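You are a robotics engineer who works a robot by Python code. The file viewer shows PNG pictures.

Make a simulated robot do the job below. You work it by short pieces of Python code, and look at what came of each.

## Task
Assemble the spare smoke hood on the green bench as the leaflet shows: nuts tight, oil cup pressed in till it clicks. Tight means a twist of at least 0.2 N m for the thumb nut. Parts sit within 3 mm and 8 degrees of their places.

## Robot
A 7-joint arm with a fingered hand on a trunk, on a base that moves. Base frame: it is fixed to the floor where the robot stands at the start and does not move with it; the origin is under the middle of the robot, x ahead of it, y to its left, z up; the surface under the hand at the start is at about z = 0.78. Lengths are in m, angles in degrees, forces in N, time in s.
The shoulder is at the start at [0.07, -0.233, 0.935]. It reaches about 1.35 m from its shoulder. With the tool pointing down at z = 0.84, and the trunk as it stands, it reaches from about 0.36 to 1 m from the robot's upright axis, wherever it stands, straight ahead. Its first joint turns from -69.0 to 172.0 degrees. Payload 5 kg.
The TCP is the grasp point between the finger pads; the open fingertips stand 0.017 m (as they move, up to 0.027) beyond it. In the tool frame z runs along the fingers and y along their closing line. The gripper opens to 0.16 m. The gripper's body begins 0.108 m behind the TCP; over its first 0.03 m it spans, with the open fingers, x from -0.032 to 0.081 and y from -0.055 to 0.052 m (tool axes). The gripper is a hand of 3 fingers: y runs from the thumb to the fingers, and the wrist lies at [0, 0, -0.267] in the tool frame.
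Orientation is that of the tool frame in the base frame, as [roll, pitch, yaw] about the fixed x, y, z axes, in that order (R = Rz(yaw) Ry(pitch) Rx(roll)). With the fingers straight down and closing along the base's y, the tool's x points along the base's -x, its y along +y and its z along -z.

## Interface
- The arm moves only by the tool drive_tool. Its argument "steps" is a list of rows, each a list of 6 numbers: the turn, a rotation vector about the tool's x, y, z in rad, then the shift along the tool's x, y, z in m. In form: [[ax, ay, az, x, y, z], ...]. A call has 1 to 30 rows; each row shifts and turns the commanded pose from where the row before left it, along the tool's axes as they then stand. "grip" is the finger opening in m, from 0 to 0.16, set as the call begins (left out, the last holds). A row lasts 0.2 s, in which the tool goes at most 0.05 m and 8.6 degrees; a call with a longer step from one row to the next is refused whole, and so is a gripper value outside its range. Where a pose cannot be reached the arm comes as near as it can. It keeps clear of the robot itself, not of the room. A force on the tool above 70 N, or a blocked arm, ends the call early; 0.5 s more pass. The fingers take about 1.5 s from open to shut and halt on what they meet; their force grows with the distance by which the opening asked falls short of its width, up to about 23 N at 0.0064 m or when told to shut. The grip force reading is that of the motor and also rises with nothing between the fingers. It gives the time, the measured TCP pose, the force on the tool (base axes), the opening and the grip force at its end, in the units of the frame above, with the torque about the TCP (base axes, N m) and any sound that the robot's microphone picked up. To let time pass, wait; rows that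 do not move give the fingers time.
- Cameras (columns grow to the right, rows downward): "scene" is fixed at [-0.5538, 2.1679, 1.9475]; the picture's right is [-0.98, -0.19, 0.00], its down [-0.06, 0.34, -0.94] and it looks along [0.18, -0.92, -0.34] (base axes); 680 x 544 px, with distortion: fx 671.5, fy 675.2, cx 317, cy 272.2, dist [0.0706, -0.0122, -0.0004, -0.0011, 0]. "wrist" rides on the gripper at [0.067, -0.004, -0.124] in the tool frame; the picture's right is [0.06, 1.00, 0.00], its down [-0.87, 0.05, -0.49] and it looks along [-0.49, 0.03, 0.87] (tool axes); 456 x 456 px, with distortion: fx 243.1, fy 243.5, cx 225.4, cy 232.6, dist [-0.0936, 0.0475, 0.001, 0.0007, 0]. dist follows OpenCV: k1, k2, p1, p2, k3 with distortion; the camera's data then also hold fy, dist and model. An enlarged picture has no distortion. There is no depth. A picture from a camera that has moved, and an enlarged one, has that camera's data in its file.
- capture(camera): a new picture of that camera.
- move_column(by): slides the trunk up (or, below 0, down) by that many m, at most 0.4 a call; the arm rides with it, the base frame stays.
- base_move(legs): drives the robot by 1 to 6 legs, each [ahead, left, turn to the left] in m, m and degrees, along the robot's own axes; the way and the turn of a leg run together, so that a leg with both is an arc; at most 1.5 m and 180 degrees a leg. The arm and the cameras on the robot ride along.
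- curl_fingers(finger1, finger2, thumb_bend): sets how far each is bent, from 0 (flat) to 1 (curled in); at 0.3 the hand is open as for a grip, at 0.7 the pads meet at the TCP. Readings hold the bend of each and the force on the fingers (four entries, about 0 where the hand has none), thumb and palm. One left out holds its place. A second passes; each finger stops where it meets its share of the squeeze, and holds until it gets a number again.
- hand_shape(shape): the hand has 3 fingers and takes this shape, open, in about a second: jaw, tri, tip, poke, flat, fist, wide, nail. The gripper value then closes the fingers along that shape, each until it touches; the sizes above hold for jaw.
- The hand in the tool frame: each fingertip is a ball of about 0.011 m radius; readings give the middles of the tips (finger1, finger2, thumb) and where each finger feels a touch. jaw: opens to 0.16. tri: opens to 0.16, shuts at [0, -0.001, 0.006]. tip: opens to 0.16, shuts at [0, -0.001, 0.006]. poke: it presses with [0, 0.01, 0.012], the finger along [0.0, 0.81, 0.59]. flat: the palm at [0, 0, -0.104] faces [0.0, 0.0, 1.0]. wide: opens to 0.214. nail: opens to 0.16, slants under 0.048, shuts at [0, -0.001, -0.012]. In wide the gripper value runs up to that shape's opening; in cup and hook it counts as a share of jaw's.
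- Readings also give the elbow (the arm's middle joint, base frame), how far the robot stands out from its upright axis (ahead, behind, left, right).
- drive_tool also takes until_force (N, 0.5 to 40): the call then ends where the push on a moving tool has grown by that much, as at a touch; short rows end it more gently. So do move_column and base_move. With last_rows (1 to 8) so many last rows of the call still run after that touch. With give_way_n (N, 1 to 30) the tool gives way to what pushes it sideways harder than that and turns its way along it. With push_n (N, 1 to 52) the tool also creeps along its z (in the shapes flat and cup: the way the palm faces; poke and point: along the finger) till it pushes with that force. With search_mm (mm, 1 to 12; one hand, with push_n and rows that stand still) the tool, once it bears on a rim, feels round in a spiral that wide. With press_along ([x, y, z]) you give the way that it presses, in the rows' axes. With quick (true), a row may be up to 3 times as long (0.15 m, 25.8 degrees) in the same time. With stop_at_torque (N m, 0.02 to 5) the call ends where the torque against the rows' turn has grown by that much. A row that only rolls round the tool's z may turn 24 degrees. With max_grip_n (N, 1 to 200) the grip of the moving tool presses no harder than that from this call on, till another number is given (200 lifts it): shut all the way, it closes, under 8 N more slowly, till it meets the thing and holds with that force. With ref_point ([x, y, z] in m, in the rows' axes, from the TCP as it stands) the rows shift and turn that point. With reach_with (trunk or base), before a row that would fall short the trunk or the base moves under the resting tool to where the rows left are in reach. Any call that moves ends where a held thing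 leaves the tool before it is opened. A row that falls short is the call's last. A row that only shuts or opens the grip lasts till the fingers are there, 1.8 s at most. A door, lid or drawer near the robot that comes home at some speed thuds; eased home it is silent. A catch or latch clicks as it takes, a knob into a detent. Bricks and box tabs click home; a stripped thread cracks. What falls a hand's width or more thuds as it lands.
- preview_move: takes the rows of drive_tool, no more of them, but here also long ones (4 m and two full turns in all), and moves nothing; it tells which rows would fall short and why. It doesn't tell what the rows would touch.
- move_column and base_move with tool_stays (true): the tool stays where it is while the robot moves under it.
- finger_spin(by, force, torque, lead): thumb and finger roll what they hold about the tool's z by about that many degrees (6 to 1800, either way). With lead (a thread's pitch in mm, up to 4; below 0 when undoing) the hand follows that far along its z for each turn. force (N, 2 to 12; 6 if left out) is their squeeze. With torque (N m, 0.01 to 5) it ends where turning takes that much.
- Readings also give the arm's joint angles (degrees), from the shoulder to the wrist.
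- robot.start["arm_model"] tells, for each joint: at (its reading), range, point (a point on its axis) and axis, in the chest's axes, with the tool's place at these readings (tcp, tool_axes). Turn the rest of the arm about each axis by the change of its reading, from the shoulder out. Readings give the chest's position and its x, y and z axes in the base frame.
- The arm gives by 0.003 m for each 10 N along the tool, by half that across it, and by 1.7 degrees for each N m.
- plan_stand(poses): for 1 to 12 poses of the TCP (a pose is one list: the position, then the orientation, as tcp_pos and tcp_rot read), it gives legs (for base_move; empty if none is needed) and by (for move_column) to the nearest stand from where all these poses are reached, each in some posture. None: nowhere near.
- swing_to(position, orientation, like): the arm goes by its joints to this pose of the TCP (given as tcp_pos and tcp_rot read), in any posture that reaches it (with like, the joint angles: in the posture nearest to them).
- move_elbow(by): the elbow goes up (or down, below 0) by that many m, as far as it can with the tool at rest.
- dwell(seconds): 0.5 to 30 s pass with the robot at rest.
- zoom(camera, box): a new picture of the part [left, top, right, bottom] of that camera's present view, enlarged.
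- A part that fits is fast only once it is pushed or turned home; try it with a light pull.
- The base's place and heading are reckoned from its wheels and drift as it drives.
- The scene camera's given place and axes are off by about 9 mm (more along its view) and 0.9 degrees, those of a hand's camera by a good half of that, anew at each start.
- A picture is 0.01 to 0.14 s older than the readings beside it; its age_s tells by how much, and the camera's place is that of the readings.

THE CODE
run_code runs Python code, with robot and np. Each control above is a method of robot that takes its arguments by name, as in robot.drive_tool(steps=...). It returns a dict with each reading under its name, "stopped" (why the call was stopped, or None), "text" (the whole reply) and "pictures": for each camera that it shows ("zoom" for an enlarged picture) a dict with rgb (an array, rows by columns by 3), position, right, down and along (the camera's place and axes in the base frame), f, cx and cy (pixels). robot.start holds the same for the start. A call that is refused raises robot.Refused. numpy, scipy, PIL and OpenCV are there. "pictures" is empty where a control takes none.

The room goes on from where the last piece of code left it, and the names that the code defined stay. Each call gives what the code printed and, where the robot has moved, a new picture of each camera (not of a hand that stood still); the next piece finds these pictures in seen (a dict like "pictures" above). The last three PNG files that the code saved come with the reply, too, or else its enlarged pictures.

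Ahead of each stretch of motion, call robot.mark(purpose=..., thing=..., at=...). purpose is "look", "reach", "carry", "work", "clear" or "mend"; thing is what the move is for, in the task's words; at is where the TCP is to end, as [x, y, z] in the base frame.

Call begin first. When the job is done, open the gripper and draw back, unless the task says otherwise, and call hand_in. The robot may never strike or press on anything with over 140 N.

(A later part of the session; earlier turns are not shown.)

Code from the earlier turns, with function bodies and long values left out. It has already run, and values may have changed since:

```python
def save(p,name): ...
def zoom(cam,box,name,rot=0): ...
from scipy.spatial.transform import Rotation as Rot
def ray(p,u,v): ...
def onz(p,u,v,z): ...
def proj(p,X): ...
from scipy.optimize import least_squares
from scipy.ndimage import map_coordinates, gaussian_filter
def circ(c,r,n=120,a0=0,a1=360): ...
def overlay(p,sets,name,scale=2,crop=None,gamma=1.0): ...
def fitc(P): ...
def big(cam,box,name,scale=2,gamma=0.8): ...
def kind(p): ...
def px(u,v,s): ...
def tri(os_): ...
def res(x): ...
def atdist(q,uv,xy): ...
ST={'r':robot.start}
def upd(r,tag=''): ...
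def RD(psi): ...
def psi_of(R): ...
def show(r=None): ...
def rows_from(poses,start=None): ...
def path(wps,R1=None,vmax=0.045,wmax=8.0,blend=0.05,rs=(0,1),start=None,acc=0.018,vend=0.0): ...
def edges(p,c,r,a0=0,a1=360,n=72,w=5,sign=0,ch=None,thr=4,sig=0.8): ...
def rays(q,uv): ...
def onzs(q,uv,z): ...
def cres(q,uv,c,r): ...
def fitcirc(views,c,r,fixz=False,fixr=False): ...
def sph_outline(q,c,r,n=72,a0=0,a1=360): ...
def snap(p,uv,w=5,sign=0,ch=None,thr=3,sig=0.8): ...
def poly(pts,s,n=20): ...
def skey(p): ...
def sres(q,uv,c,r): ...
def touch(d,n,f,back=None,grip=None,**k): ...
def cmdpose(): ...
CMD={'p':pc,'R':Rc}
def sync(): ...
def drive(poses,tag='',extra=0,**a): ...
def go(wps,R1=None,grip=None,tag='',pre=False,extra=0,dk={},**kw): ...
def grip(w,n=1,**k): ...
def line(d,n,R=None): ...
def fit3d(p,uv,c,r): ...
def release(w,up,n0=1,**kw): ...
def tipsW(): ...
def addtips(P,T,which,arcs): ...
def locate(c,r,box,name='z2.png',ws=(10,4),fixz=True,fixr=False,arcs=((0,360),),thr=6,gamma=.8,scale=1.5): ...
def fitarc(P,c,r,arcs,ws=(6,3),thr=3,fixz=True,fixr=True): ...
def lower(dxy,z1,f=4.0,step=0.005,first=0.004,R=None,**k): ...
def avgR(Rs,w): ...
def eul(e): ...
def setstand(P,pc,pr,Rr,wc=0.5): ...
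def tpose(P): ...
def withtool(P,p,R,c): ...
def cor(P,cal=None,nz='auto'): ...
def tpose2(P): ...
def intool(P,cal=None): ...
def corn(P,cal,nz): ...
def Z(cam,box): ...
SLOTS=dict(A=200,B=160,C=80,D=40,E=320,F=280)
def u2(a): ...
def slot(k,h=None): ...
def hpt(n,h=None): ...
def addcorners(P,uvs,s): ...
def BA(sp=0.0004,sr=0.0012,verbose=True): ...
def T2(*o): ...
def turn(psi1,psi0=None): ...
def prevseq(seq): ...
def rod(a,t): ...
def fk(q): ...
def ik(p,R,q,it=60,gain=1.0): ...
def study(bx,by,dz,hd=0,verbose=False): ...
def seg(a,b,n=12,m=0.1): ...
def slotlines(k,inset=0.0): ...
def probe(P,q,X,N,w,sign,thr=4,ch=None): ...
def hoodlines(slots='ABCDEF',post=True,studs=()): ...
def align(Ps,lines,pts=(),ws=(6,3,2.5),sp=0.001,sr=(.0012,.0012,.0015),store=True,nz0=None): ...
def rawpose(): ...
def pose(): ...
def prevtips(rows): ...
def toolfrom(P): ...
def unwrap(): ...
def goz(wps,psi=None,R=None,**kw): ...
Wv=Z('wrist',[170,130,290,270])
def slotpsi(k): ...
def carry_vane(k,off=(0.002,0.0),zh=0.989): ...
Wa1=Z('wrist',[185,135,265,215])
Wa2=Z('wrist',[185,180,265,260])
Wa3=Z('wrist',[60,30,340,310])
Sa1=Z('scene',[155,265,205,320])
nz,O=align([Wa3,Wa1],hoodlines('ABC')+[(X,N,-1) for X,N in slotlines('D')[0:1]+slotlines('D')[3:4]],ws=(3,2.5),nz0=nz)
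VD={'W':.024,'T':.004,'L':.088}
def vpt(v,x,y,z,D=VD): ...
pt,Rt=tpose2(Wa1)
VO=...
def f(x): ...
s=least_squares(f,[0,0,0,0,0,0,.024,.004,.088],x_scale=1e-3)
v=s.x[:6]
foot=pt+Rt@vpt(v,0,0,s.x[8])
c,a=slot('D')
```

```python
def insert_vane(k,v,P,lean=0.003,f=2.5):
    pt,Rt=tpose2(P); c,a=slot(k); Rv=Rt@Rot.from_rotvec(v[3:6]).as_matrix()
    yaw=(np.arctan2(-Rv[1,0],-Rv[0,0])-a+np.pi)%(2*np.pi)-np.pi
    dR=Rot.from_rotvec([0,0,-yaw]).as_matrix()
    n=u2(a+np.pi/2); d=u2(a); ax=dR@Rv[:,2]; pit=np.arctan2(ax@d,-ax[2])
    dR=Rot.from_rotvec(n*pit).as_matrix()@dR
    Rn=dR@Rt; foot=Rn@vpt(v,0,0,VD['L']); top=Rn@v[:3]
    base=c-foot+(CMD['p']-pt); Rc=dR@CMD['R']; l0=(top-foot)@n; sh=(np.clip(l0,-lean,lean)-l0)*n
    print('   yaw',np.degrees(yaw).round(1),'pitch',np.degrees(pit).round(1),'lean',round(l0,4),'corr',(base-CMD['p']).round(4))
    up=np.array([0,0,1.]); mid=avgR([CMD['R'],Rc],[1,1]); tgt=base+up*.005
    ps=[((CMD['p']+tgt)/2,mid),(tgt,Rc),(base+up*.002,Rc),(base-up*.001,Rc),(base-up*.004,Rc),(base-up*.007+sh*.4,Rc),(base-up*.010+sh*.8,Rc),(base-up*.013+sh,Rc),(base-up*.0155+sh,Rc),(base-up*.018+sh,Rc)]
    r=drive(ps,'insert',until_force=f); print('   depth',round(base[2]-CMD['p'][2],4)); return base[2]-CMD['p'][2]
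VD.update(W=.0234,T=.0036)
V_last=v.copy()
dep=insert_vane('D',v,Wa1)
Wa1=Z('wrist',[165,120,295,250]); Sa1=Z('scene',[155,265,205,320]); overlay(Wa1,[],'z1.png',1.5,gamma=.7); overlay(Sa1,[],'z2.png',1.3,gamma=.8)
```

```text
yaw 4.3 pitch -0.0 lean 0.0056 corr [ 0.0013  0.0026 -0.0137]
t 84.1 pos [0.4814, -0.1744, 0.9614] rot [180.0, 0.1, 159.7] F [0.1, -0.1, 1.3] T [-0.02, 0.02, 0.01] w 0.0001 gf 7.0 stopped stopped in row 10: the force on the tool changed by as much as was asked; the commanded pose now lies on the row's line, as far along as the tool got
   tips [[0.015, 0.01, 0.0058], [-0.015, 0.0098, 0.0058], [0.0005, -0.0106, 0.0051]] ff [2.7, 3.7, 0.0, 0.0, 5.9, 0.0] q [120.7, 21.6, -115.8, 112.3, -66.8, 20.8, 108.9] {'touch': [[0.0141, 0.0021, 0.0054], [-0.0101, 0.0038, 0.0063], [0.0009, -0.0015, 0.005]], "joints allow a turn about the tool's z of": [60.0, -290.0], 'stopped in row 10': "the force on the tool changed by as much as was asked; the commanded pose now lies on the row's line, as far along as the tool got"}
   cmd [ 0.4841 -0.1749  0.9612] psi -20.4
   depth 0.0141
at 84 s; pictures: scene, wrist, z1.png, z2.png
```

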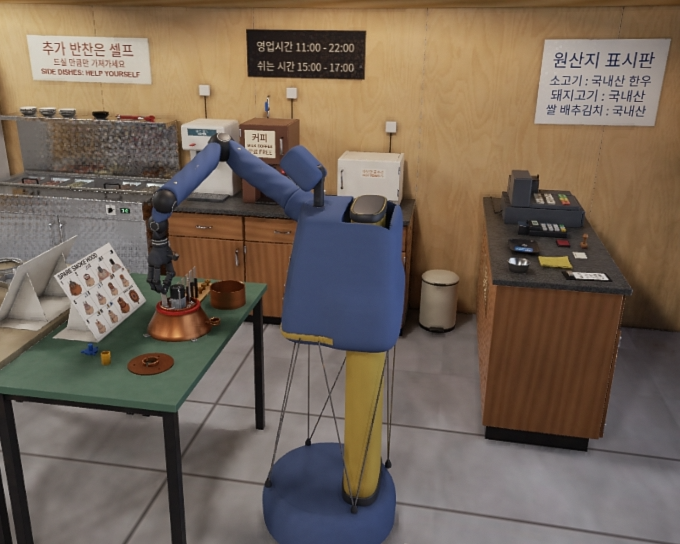

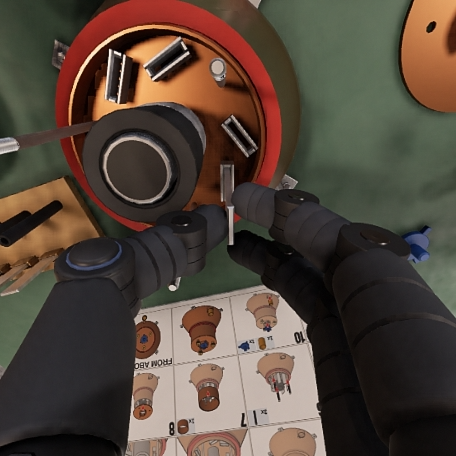

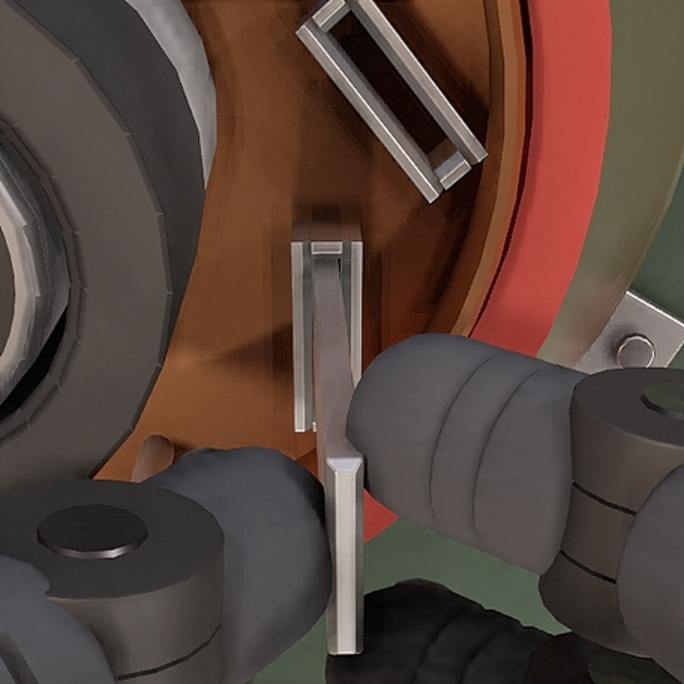

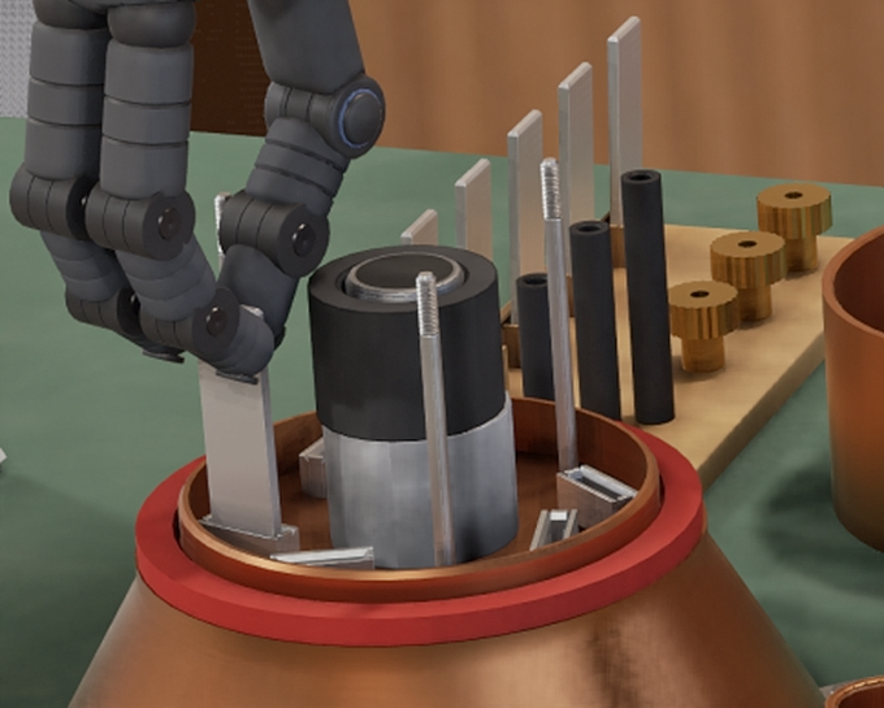

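```python
def vane_top(P,c0):
    """centre of a standing vane's top in the rack, from its edges"""
    q=cor(P); best=None; ex,ey=np.array([1.,0,0]),np.array([0,1.,0])
    def lines(c): return [(seg(c+s*.0018*ex-.0117*ey,c+s*.0018*ex+.0117*ey,10),s*ex) for s in(-1,)]+[(seg(c+.0009*ex-.0105*ey,c+.0009*ex+.0105*ey,10),ex)]
    g=gaussian_filter(P['rgb'].astype(float).mean(2),.7)
    def val(X): uv=proj(q,X); return map_coordinates(g,[uv[:,1],uv[:,0]],order=1).mean()
    for dx in np.arange(-.004,.0041,.0002):
        for dy in np.arange(-.004,.0041,.0004):
            c=c0+[dx,dy,0]
            s=val(seg(c-.011*ey,c+.011*ey,12,0.0))-0.5*val(seg(c-.003*ex-.011*ey,c-.003*ex+.011*ey,8))-0.25*val(np.array([c+.0128*ey,c+.0134*ey]))-0.1*val(np.array([c-.0128*ey,c-.0134*ey]))
            if best is None or s>best[0]: best=(s,c)
    return best[1],best[0]
def fetch_vane(i,k):
    y=-.4052-.05*i; p0=CMD['p'].copy()
    robot.mark(purpose='clear',thing='vane',at=[float(p0[0]),float(p0[1]),1.012])
    release(0.009,[0,0,1.012-p0[2]],vend=0.01)
    robot.mark(purpose='reach',thing='vane in the rack',at=[.5372,y,0.8805])
    goz([[(p0[0]+.5372)/2,(p0[1]+y)/2,1.025],[.5372,y,.985],[.5372,y,.907]],90,blend=[.08,.05],grip=0.018,rs=(0.03,.85),wmax=8.4)
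    P=Z('wrist',[180,160,280,260]); c,s=vane_top(P,np.array([.5358,y,.8803])); print('   top',c.round(4),round(s,1))
    overlay(cor(P),[np.array([c+[0,.011,0],c-[0,.011,0]])],'z3.png',1,gamma=.8)
    if s<15 or abs(c[1]-y)>.003 or abs(c[0]-.5358)>.0035: print('CHECK'); return False
    r=lower([0,np.clip(c[1]-y,-.002,.002)],.8802,f=3.0)
    if r['stopped']: return False
    r=grip(0.0,1,max_grip_n=8)
    if min(r['finger forces'][:2])<1.0: return False
    r=carry_vane(k,off=(0.0015,-0.004))
    if r['stopped']: return False
    look_vane(k); return True
def look_vane(k):
    global Wa1,Wa3,Sa1
    Wa1=Z('wrist',[180,150,280,250]); Wa3=Z('wrist',[60,30,340,310]); Sa1=Z('scene',[155,265,205,320])
    vis={'C':'AB','B':'FA','A':'EF','F':'DE','E':''}[k]
    nz,O=align([Wa3],hoodlines(vis),ws=(6,2.5),store=False)
    nz,O=align([Wa3,Wa1],hoodlines(vis)+[(X,N,-1) for X,N in slotlines(k)[0:1]+slotlines(k)[3:4]],ws=(3,2.5),nz0=nz)
    overlay(cor(Wa1),[np.concatenate([X for X,N in slotlines(k)])],'z1.png',2,gamma=.7)
fetch_vane(1,'C')
```

```text
t 86.0 pos [0.4826, -0.1737, 1.0131] rot [-179.9, 0.2, 159.8] F [-0.9, -0.6, 0.1] T [0.02, -0.03, 0.0] w 0.0086 gf 0.0 stopped None
   tips [[0.0153, 0.0147, 0.0064], [-0.0149, 0.0141, 0.0059], [0.0003, -0.0161, 0.0053]] ff [0.1, 0.1, 0.0, 0.0, 0.0, 0.0] q [124.1, 21.9, -114.1, 111.4, -69.0, 25.1, 107.8] {"joints allow a turn about the tool's z of": [60.0, -290.0]}
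   cmd [ 0.4841 -0.1749  1.012 ] psi -20.4
t 89.8 pos [0.5341, -0.4552, 0.9083] rot [180.0, -0.2, -89.9] F [-0.8, -0.1, 0.3] T [-0.03, 0.01, 0.0] w 0.0189 gf 0.1 stopped None
   tips [[0.0153, 0.0188, 0.0062], [-0.0152, 0.0201, 0.0063], [-0.0004, -0.0213, 0.0043]] ff [0.0, 0.0, 0.0, 0.1, 0.1, 0.0] q [121.6, 43.2, -128.2, 109.0, -68.4, 15.9, -28.8] {"joints allow a turn about the tool's z of": [200.0, -140.0]}
   cmd [ 0.5372 -0.4552  0.907 ] psi 90.0
   top [ 0.5366 -0.4548  0.8803] 118.8
t 91.5 pos [0.5367, -0.4539, 0.8802] rot [-179.9, -0.1, -89.9] F [-0.2, 0.0, 0.0] T [-0.02, -0.02, 0.01] w 0.0189 gf 0.1 stopped None
   tips [[0.0153, 0.0188, 0.0062], [-0.0152, 0.0201, 0.0063], [-0.0004, -0.0213, 0.0043]] ff [0.0, 0.1, 0.0, 0.1, 0.0, 0.1] q [119.2, 43.0, -128.4, 108.7, -67.1, 13.9, -28.6] {"joints allow a turn about the tool's z of": [200.0, -140.0]}
   cmd [ 0.5372 -0.4547  0.8799] psi -270.0
t 92.8 pos [0.5368, -0.4539, 0.8803] rot [-179.9, -0.1, -89.9] F [-0.1, 0.1, -0.4] T [-0.01, 0.0, 0.01] w 0.0 gf 8.0 stopped None
   tips [[0.015, 0.0102, 0.0077], [-0.0147, 0.011, 0.0053], [-0.0001, -0.0113, 0.0045]] ff [2.7, 1.2, 0.1, 0.0, 4.0, 0.0] q [119.2, 43.0, -128.4, 108.7, -67.1, 13.9, -28.6] {'mean force': [0.11, 0.16, 0.51], 'touch': [[0.0125, 0.0015, 0.0076], [-0.0108, 0.0035, 0.006], [0.0002, -0.0019, 0.005]], "joints allow a turn about the tool's z of": [200.0, -140.0]}
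   cmd [ 0.5372 -0.4547  0.8799] psi -270.0
t 96.7 pos [0.4485, -0.1505, 0.988] rot [180.0, 0.0, -156.0] F [0.1, -0.3, -1.0] T [-0.01, 0.01, 0.02] w 0.0 gf 5.5 stopped None
   tips [[0.0149, 0.0101, 0.0075], [-0.0147, 0.011, 0.0053], [0.001, -0.0118, 0.0051]] ff [2.9, 2.4, 0.0, 0.1, 5.4, 0.0] q [123.0, 20.2, -113.6, 115.3, -66.8, 22.9, 69.5] {'touch': [[0.0127, 0.0008, 0.0062], [-0.0104, 0.0042, 0.0064], [0.0009, -0.001, 0.0063]], "joints allow a turn about the tool's z of": [100.0, -250.0]}
   cmd [ 0.4492 -0.1506  0.989 ] psi 23.9
   align mrad,mm [-0.04 -0.1  -0.05 -0.01  0.35 -0.03] n 114 med 0.08
   align mrad,mm [-0.41  0.08 -0.52  0.07  0.28 -0.29] n 146 med 0.11
at 97 s; pictures: scene, wrist, z3.png, z1.png
```

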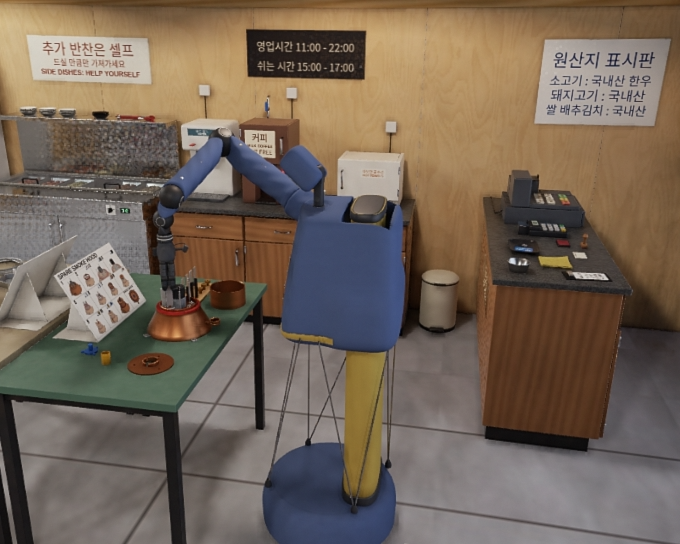

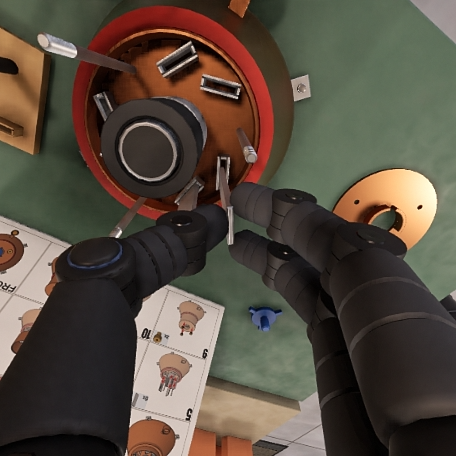

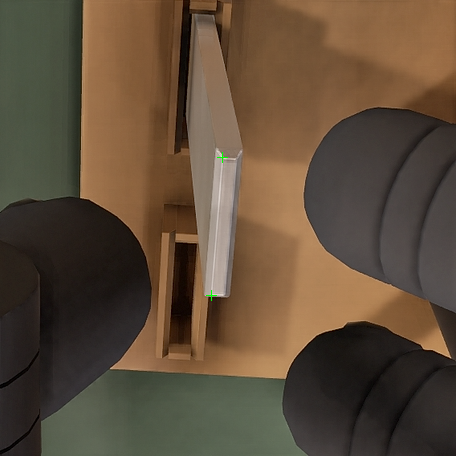

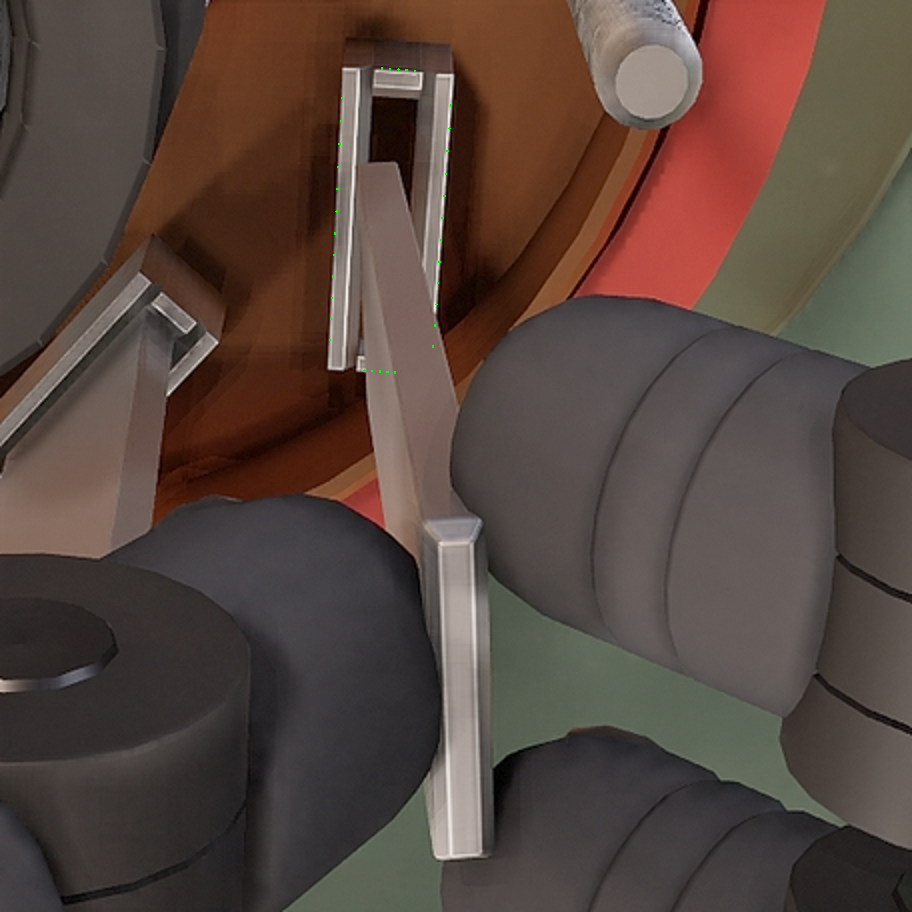

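```python
def fit_vane(picks):
    q=intool(Wa1); ids=[(1,-1,VD['L']),(1,1,VD['L']),(1,-1,.001),(1,1,.001),(-1,-1,.001),(-1,1,.001)]
    def f(x): return np.r_[np.concatenate([proj(q,vpt(x,*a))[0]-px(*uv,2) for a,uv in zip(ids,picks) if uv]),(x[2]+.0015)/.001]
    s=least_squares(f,V_last,x_scale=1e-3); print('   vane',s.x[:3].round(4),np.degrees(s.x[3:]).round(1),'res',np.abs(s.fun).max().round(1)); assert np.abs(s.fun).max()<3
    return s.x
def vane_cycle(k,picks,nxt=None):
    dep=insert_vane(k,fit_vane(picks),Wa1)
    P=Z('wrist',[165,120,295,250]); overlay(P,[],'z2.png',1,gamma=.7)
    if dep<0.012 or dep>0.0172: print('NOT SEATED?'); return
    if nxt: fetch_vane(*nxt)
vane_cycle('C',[(359,165),(399,162),(422,523),(482,520),(433,858),(492,856)],(2,'B'))
```

```text
vane [ 0.0018  0.0006 -0.0011] [ 3.4 -1.1 -5.9] res 0.9
   yaw 5.9 pitch 0.9 lean 0.0053 corr [-0.0005 -0.     -0.0122]
t 99.2 pos [0.4467, -0.1531, 0.9615] rot [-179.8, -1.0, -161.8] F [0.2, 0.1, 0.0] T [0.01, 0.02, 0.01] w 0.0 gf 6.6 stopped stopped in row 10: the force on the tool changed by as much as was asked; the commanded pose now lies on the row's line, as far along as the tool got
   tips [[0.0149, 0.0101, 0.0075], [-0.0147, 0.011, 0.0053], [0.001, -0.0118, 0.0051]] ff [3.1, 3.2, 0.1, 0.1, 6.0, 0.0] q [120.9, 20.0, -114.3, 114.9, -66.7, 21.7, 74.9] {'touch': [[0.0137, 0.0013, 0.0069], [-0.0097, 0.0045, 0.0062], [0.0005, -0.0009, 0.005]], "joints allow a turn about the tool's z of": [100.0, -250.0], 'stopped in row 10': "the force on the tool changed by as much as was asked; the commanded pose now lies on the row's line, as far along as the tool got"}
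   cmd [ 0.4497 -0.1529  0.9635] psi 18.0
   depth 0.0133
t 101.1 pos [0.4471, -0.1527, 1.0123] rot [-180.0, -1.0, -162.0] F [0.5, 0.8, 0.3] T [-0.03, 0.03, 0.01] w 0.0078 gf 0.0 stopped None
   tips [[0.0145, 0.0145, 0.0061], [-0.0158, 0.0152, 0.0061], [-0.0003, -0.0159, 0.0041]] ff [0.0, 0.1, 0.1, 0.1, 0.0, 0.0] q [124.3, 20.5, -112.5, 114.3, -68.5, 25.9, 74.1] {"joints allow a turn about the tool's z of": [100.0, -250.0]}
   cmd [ 0.4497 -0.1529  1.012 ] psi 18.0
t 104.4 pos [0.5356, -0.5048, 0.9069] rot [180.0, 0.0, -90.1] F [-0.2, -1.1, -0.1] T [0.0, -0.02, -0.01] w 0.0174 gf 0.1 stopped None
   tips [[0.0148, 0.0201, 0.0055], [-0.0153, 0.0198, 0.0056], [0.0, -0.0208, 0.004]] ff [0.1, 0.0, 0.0, 0.0, 0.0, 0.0] q [122.6, 46.7, -130.1, 107.6, -69.2, 15.8, -33.7] {"joints allow a turn about the tool's z of": [210.0, -140.0]}
   cmd [ 0.5372 -0.5052  0.907 ] psi 90.0
   top [ 0.5354 -0.5052  0.8803] 100.4
t 106.1 pos [0.5354, -0.5046, 0.8804] rot [180.0, 0.0, -90.1] F [0.5, 0.3, 0.7] T [-0.01, 0.01, 0.0] w 0.0174 gf 0.0 stopped None
   tips [[0.0148, 0.0201, 0.0055], [-0.0153, 0.0198, 0.0056], [0.0, -0.0208, 0.004]] ff [0.0, 0.1, 0.1, 0.0, 0.0, 0.0] q [120.3, 46.9, -130.2, 107.6, -67.9, 13.9, -33.6] {"joints allow a turn about the tool's z of": [210.0, -140.0]}
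   cmd [ 0.5373 -0.5052  0.8797] psi 90.0
t 107.6 pos [0.5354, -0.5046, 0.8803] rot [180.0, 0.0, -90.1] F [-0.2, -0.2, -0.7] T [-0.01, 0.01, 0.0] w 0.0 gf 8.3 stopped None
   tips [[0.0153, 0.0111, 0.0055], [-0.0153, 0.0114, 0.006], [0.0, -0.01, 0.0055]] ff [3.5, 3.8, 0.0, 0.0, 7.3, 0.0] q [120.3, 46.9, -130.2, 107.6, -67.9, 13.9, -33.6] {'mean force': [-0.15, 0.09, 0.06], 'touch': [[0.0115, 0.0043, 0.0057], [-0.0119, 0.0037, 0.0059], [0.0003, -0.0003, 0.0045]], "joints allow a turn about the tool's z of": [210.0, -140.0]}
   cmd [ 0.5373 -0.5052  0.8797] psi 90.0
t 111.3 pos [0.3799, -0.1879, 0.9904] rot [179.9, 0.0, -75.9] F [0.5, -0.7, -0.6] T [-0.02, 0.02, 0.01] w 0.0 gf 8.2 stopped None
   tips [[0.0153, 0.0111, 0.0055], [-0.0153, 0.0114, 0.006], [0.0, -0.01, 0.0055]] ff [3.5, 3.6, 0.0, 0.1, 7.2, 0.0] q [125.9, 24.8, -113.4, 125.9, -65.3, 21.7, -4.8] {'touch': [[0.011, 0.0045, 0.0061], [-0.0134, 0.0035, 0.0059], [-0.0003, -0.0009, 0.005]], "joints allow a turn about the tool's z of": [180.0, -170.0]}
   cmd [ 0.383  -0.1886  0.989 ] psi -256.1
   align mrad,mm [ 0.06  0.19 -0.11 -0.6   0.98  1.08] n 114 med 0.14
   align mrad,mm [-0.17 -0.05 -0.38 -0.52  1.04  0.8 ] n 137 med 0.15
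at 111 s; pictures: scene, wrist, z2.png, z3.png, z1.png
```

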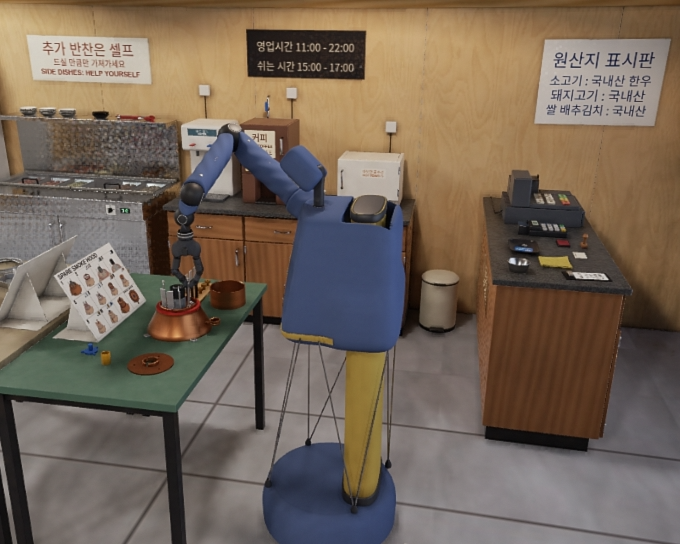

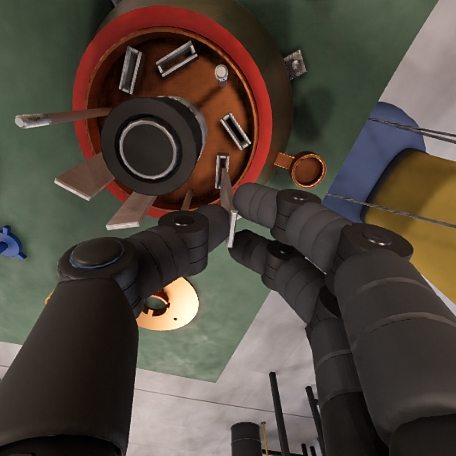

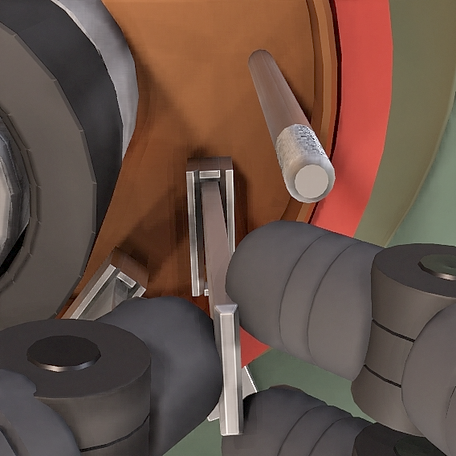

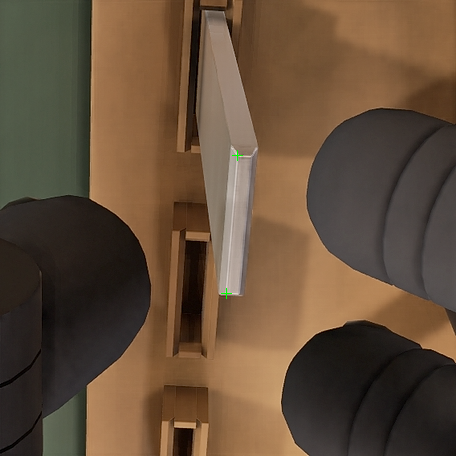

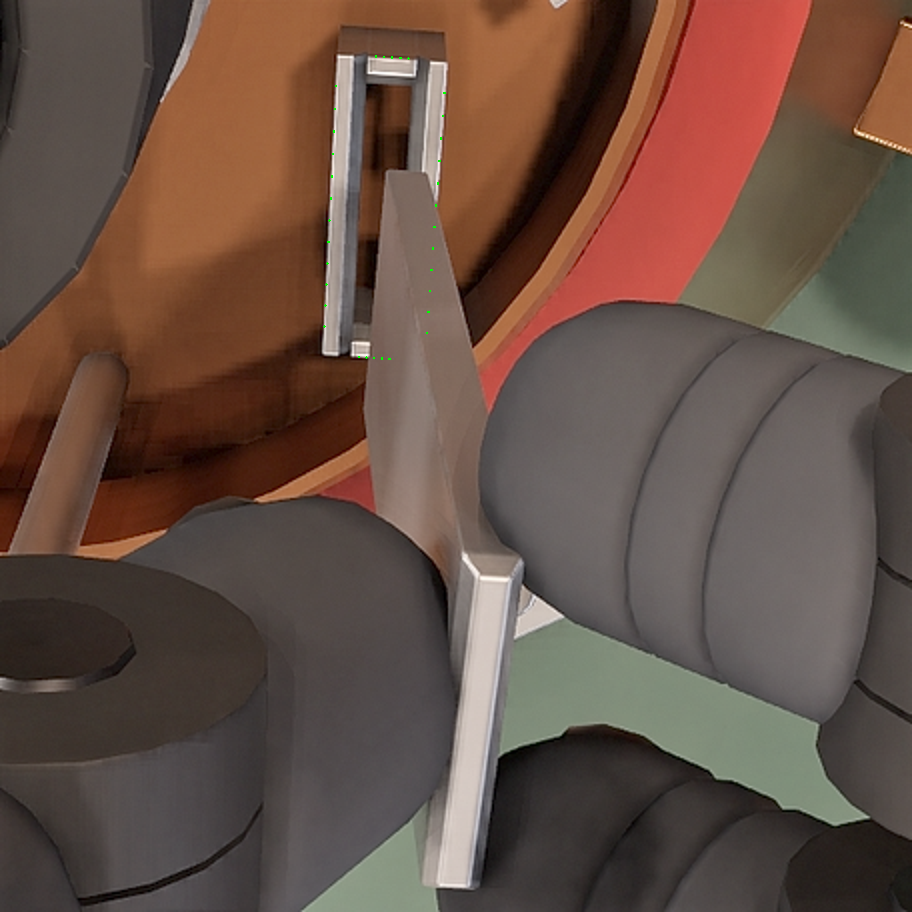

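```python
Bcup=Z('wrist',[265,130,345,210]); Blid=Z('wrist',[120,255,210,345])
vane_cycle('B',[(386,170),(427,173),(463,554),(522,559),(424,885),(483,890)],(3,'A'))
```

```text
vane [ 0.0001  0.0016 -0.002 ] [ 3.3 -0.5  1.4] res 1.0
   yaw -1.4 pitch 0.4 lean 0.0049 corr [ 0.0022 -0.0023 -0.0154]
t 113.8 pos [0.3852, -0.1894, 0.962] rot [179.9, -0.2, -74.8] F [0.0, -0.4, 1.6] T [0.0, 0.02, -0.02] w 0.0 gf 8.3 stopped stopped in row 10: the force on the tool changed by as much as was asked; the commanded pose now lies on the row's line, as far along as the tool got
   tips [[0.0153, 0.0111, 0.0055], [-0.0153, 0.0114, 0.006], [0.0, -0.01, 0.0055]] ff [3.8, 4.2, 0.0, 0.0, 7.6, 0.1] q [123.5, 24.4, -114.7, 125.6, -65.0, 18.9, -6.5] {'touch': [[0.0107, 0.0045, 0.0055], [-0.013, 0.0029, 0.005], [0.0002, -0.0009, 0.0054]], "joints allow a turn about the tool's z of": [180.0, -170.0], 'stopped in row 10': "the force on the tool changed by as much as was asked; the commanded pose now lies on the row's line, as far along as the tool got"}
   cmd [ 0.3873 -0.1905  0.9621] psi -254.8
   depth 0.0115
NOT SEATED?
at 114 s; pictures: scene, wrist, z2.png
```

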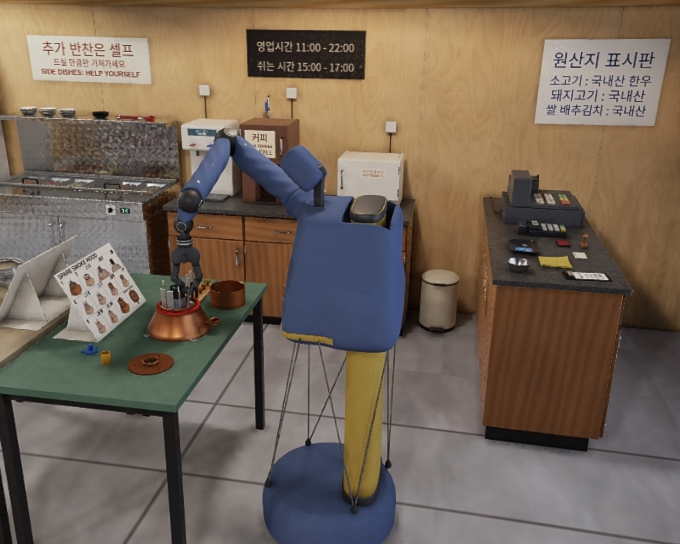

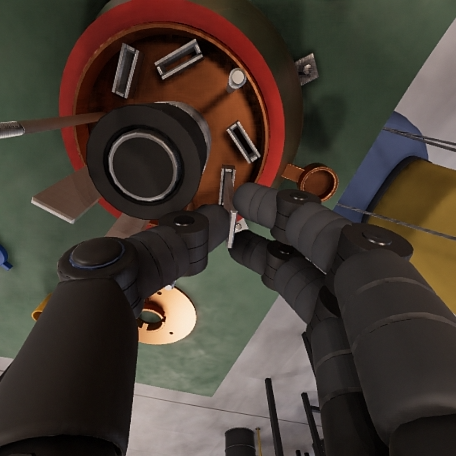

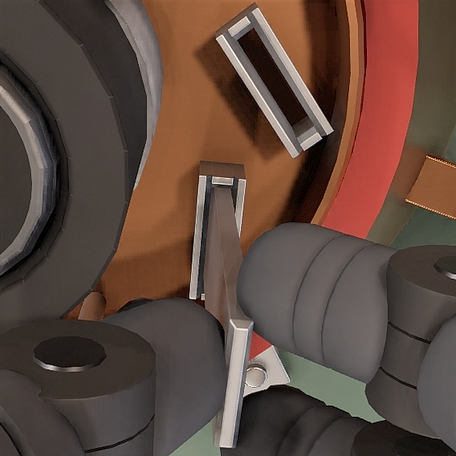

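```python
def vane_cycle(k,picks,nxt=None):
    dep=insert_vane(k,fit_vane(picks),Wa1)
    P=Z('wrist',[165,120,295,250]); overlay(P,[],'z2.png',1,gamma=.7)
    zz=(CMD['p'][2]+ST['r']['tcp_pos'][2])/2
    if not(0.9590<zz<0.9640) or dep<0.010: print('NOT SEATED?',zz); return
    if nxt: fetch_vane(*nxt)
fetch_vane(3,'A')
```

```text
t 115.6 pos [0.3845, -0.1905, 1.0108] rot [180.0, -0.2, -74.8] F [0.6, -1.0, -0.1] T [0.01, 0.01, -0.02] w 0.0082 gf 0.0 stopped None
   tips [[0.0151, 0.0145, 0.0054], [-0.0149, 0.0143, 0.0054], [-0.0001, -0.0162, 0.0048]] ff [0.0, 0.0, 0.0, 0.1, 0.0, 0.0] q [126.8, 25.4, -112.0, 125.0, -67.2, 23.8, -7.2] {"joints allow a turn about the tool's z of": [180.0, -170.0]}
   cmd [ 0.3873 -0.1905  1.012 ] psi -254.8
t 118.6 pos [0.5343, -0.5546, 0.9065] rot [179.8, 0.1, -89.9] F [-0.3, -0.2, -0.8] T [-0.02, 0.02, -0.03] w 0.0174 gf 0.1 stopped None
   tips [[0.0152, 0.0191, 0.006], [-0.0149, 0.0194, 0.0063], [0.0001, -0.0207, 0.0045]] ff [0.1, 0.0, 0.0, 0.0, 0.0, 0.0] q [124.2, 50.0, -132.3, 106.0, -70.1, 16.2, -39.2] {"joints allow a turn about the tool's z of": [210.0, -130.0]}
   cmd [ 0.5372 -0.5552  0.907 ] psi 90.0
   top [ 0.5362 -0.5556  0.8803] 108.5
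t 120.3 pos [0.5359, -0.5534, 0.8794] rot [179.9, 0.1, -89.8] F [0.2, 0.3, 0.6] T [0.0, 0.01, 0.05] w 0.0174 gf 0.0 stopped None
   tips [[0.0152, 0.0191, 0.006], [-0.0149, 0.0194, 0.0063], [0.0001, -0.0207, 0.0045]] ff [0.0, 0.0, 0.1, 0.1, 0.0, 0.0] q [120.2, 51.0, -129.7, 105.6, -70.3, 13.5, -39.5] {"joints allow a turn about the tool's z of": [210.0, -130.0]}
   cmd [ 0.5375 -0.5556  0.8797] psi -270.0
t 121.7 pos [0.536, -0.5538, 0.879] rot [179.9, 0.1, -89.8] F [-0.4, -0.6, -0.2] T [-0.01, -0.01, -0.04] w 0.0 gf 7.8 stopped None
   tips [[0.0152, 0.0111, 0.0054], [-0.0152, 0.0108, 0.0064], [-0.0003, -0.0113, 0.0045]] ff [3.9, 4.0, 0.1, 0.1, 8.0, 0.0] q [120.2, 51.0, -129.7, 105.6, -70.3, 13.5, -39.6] {'mean force': [-0.13, 0.21, 0.35], 'touch': [[0.0123, 0.0029, 0.0055], [-0.0123, 0.0032, 0.0067], [0.0007, -0.0011, 0.0049]], "joints allow a turn about the tool's z of": [210.0, -130.0]}
   cmd [ 0.5375 -0.5556  0.8797] psi -270.0
t 125.5 pos [0.3812, -0.2289, 0.9892] rot [-180.0, 0.0, -36.2] F [0.4, -0.7, -0.3] T [-0.04, -0.03, -0.02] w 0.0 gf 7.9 stopped None
   tips [[0.0152, 0.0111, 0.0054], [-0.0152, 0.0108, 0.0064], [-0.0003, -0.0097, 0.005]] ff [3.9, 3.9, 0.0, 0.0, 7.8, 0.0] q [126.6, 29.1, -115.0, 127.5, -66.3, 21.3, -47.9] {'touch': [[0.0124, 0.003, 0.006], [-0.0125, 0.0024, 0.0063], [-0.0003, -0.0009, 0.0048]], "joints allow a turn about the tool's z of": [220.0, -120.0]}
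   cmd [ 0.3829 -0.2292  0.989 ] psi -216.1
   align mrad,mm [-0.22  0.49 -0.56  0.04 -0.52  0.14] n 114 med 0.12
   align mrad,mm [-0.24  0.35 -0.62  0.05 -0.49  0.07] n 135 med 0.11
at 125 s; pictures: scene, wrist, z3.png, z1.png
```

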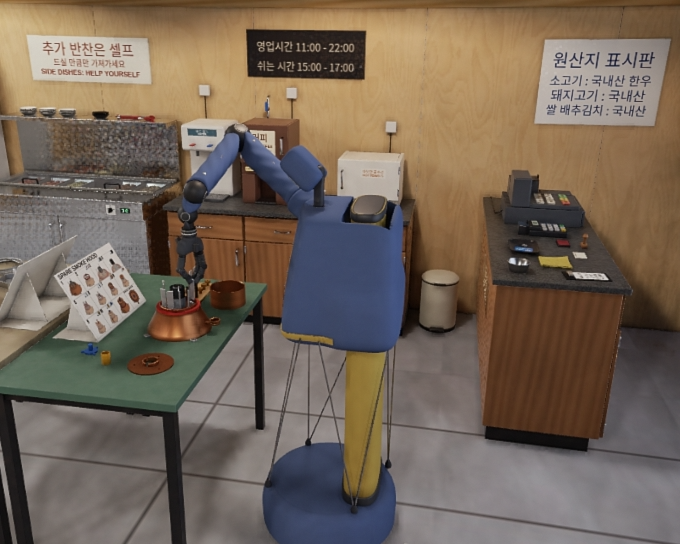

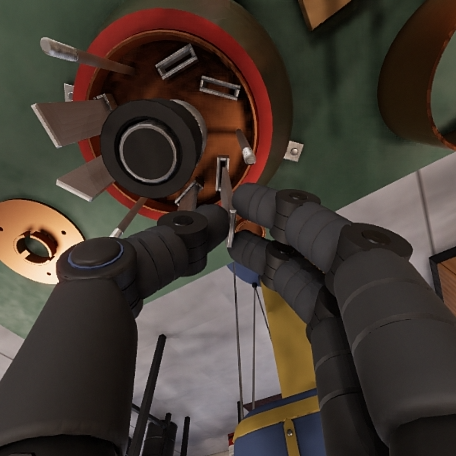

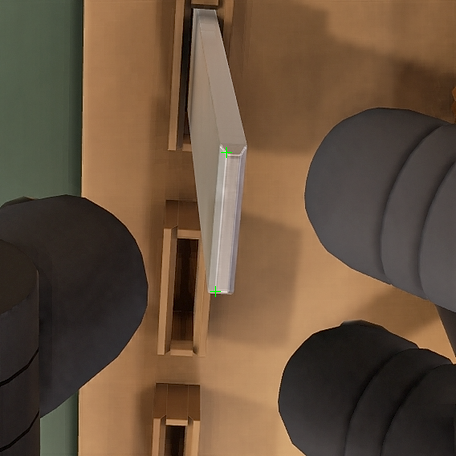

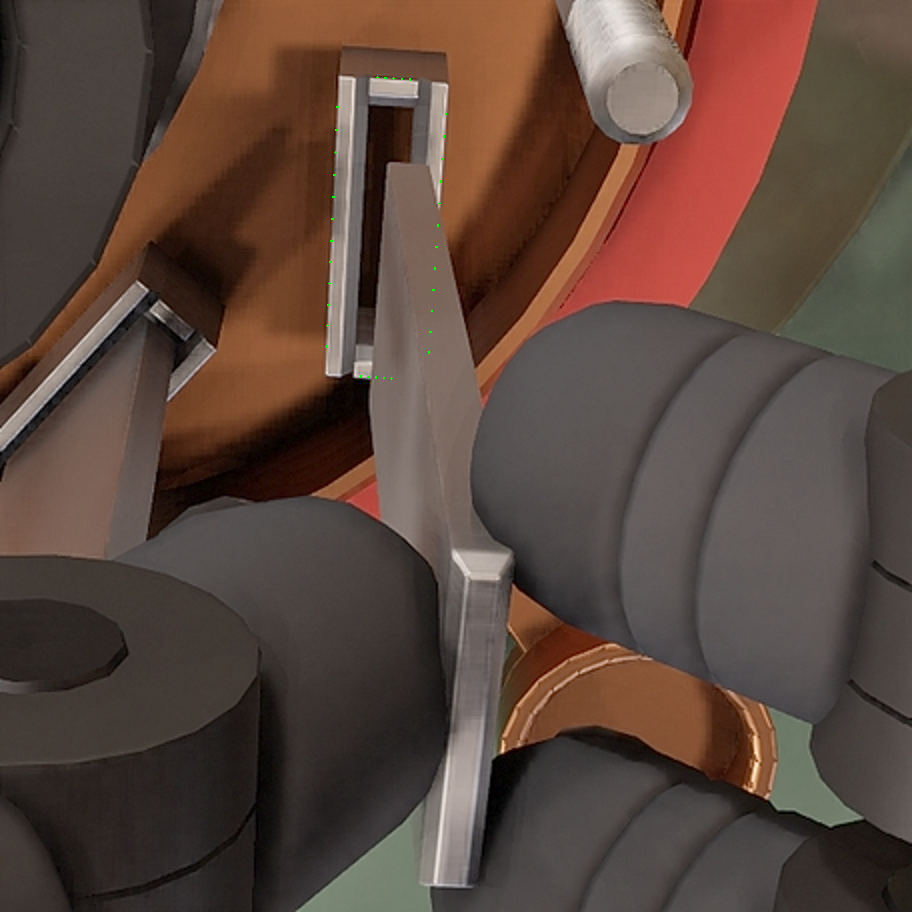

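```python
carry_vane0=carry_vane
def carry_vane(k,off=None): return carry_vane0(k,off=(0.0,-0.003))
Alid=Z('wrist',[0,190,100,290]); Ashell=Z('wrist',[306,0,456,150])
vane_cycle('A',[(388,163),(429,165),(453,546),(513,550),(420,884),(477,887)],(4,'F'))
```

```text
vane [ 0.0011  0.0011 -0.0033] [ 2.8 -0.4  0.7] res 1.8
   yaw -0.8 pitch 0.4 lean 0.0041 corr [ 0.0008  0.0012 -0.0156]
t 127.9 pos [0.3826, -0.2269, 0.9608] rot [-179.9, -0.5, -35.2] F [0.7, 0.1, 0.5] T [-0.03, 0.01, 0.04] w 0.0 gf 8.3 stopped stopped in row 10: the force on the tool changed by as much as was asked; the commanded pose now lies on the row's line, as far along as the tool got
   tips [[0.0152, 0.0111, 0.0054], [-0.0152, 0.0108, 0.0064], [-0.0003, -0.0097, 0.005]] ff [4.3, 4.3, 0.0, 0.0, 8.5, 0.0] q [124.2, 28.4, -115.7, 127.8, -65.9, 17.9, -48.0] {'touch': [[0.0115, 0.0028, 0.0057], [-0.0119, 0.0027, 0.0057], [0.0, -0.0016, 0.0053]], "joints allow a turn about the tool's z of": [220.0, -120.0], 'stopped in row 10': "the force on the tool changed by as much as was asked; the commanded pose now lies on the row's line, as far along as the tool got"}
   cmd [ 0.3845 -0.2273  0.9617] psi -215.3
   depth 0.0117
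t 129.8 pos [0.3814, -0.2251, 1.0122] rot [-179.9, -0.5, -35.2] F [-0.5, -0.4, -0.6] T [-0.02, 0.01, 0.02] w 0.0088 gf 0.0 stopped None
   tips [[0.0153, 0.0146, 0.0053], [-0.0151, 0.0149, 0.0061], [-0.0005, -0.0173, 0.0055]] ff [0.0, 0.1, 0.0, 0.0, 0.1, 0.0] q [127.6, 29.1, -113.0, 127.1, -68.0, 23.1, -48.7] {"joints allow a turn about the tool's z of": [220.0, -120.0]}
   cmd [ 0.3845 -0.2273  1.012 ] psi -215.3
t 132.8 pos [0.5345, -0.6042, 0.9065] rot [-180.0, -0.3, -89.8] F [0.8, 0.8, -0.9] T [0.0, 0.03, 0.01] w 0.0176 gf 0.1 stopped None
   tips [[0.0157, 0.0199, 0.0061], [-0.0151, 0.0201, 0.0058], [0.0005, -0.0208, 0.0049]] ff [0.1, 0.0, 0.1, 0.1, 0.0, 0.0] q [124.0, 53.7, -131.7, 103.6, -72.9, 15.3, -45.2] {"joints allow a turn about the tool's z of": [220.0, -130.0]}
   cmd [ 0.5372 -0.6052  0.907 ] psi 90.0
   top [ 0.5358 -0.6048  0.8803] 97.2
t 134.6 pos [0.5347, -0.6049, 0.8788] rot [-180.0, -0.2, -89.8] F [0.4, 0.1, -0.1] T [0.03, -0.05, -0.02] w 0.0176 gf 0.0 stopped None
   tips [[0.0157, 0.0199, 0.0061], [-0.0151, 0.0201, 0.0058], [0.0005, -0.0208, 0.0049]] ff [0.0, 0.0, 0.1, 0.0, 0.0, 0.1] q [121.7, 53.9, -131.6, 103.6, -71.2, 13.5, -44.8] {"joints allow a turn about the tool's z of": [220.0, -130.0]}
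   cmd [ 0.537  -0.605   0.8806] psi 90.0
t 135.7 pos [0.5347, -0.605, 0.8789] rot [-180.0, -0.2, -89.8] F [0.5, 1.0, 0.7] T [0.02, -0.05, 0.02] w 0.0002 gf 7.8 stopped None
   tips [[0.0147, 0.0116, 0.0061], [-0.0154, 0.0111, 0.0068], [0.0005, -0.011, 0.005]] ff [2.1, 2.3, 0.0, 0.0, 4.3, 0.0] q [121.7, 53.9, -131.6, 103.6, -71.3, 13.5, -44.9] {'mean force': [0.06, -0.2, 0.04], 'touch': [[0.0121, 0.0023, 0.0058], [-0.0121, 0.0024, 0.006], [0.0001, -0.0007, 0.0062]], "joints allow a turn about the tool's z of": [220.0, -130.0]}
   cmd [ 0.537  -0.605   0.8806] psi 90.0
t 140.9 pos [0.4486, -0.2653, 0.9884] rot [-179.7, 0.1, 43.8] F [0.2, -0.2, -0.5] T [0.0, 0.02, 0.03] w 0.0002 gf 7.8 stopped None
   tips [[0.0155, 0.0111, 0.0062], [-0.0154, 0.0111, 0.0068], [-0.0004, -0.0091, 0.005]] ff [3.9, 3.5, 0.1, 0.0, 7.3, 0.0] q [128.4, 29.8, -122.0, 120.0, -64.1, 23.0, -137.5] {'touch': [[0.0116, 0.0041, 0.0046], [-0.0126, 0.0022, 0.0064], [0.0, -0.0019, 0.004]], "joints allow a turn about the tool's z of": [310.0, -30.0]}
   cmd [ 0.4492 -0.2658  0.989 ] psi -136.1
   align mrad,mm [-0.07 -0.14 -0.48  0.69  0.74  0.21] n 102 med 0.16
   align mrad,mm [-0.16 -0.41 -0.04  0.76  0.73  0.27] n 130 med 0.16
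at 141 s; pictures: scene, wrist, z2.png, z3.png, z1.png
```

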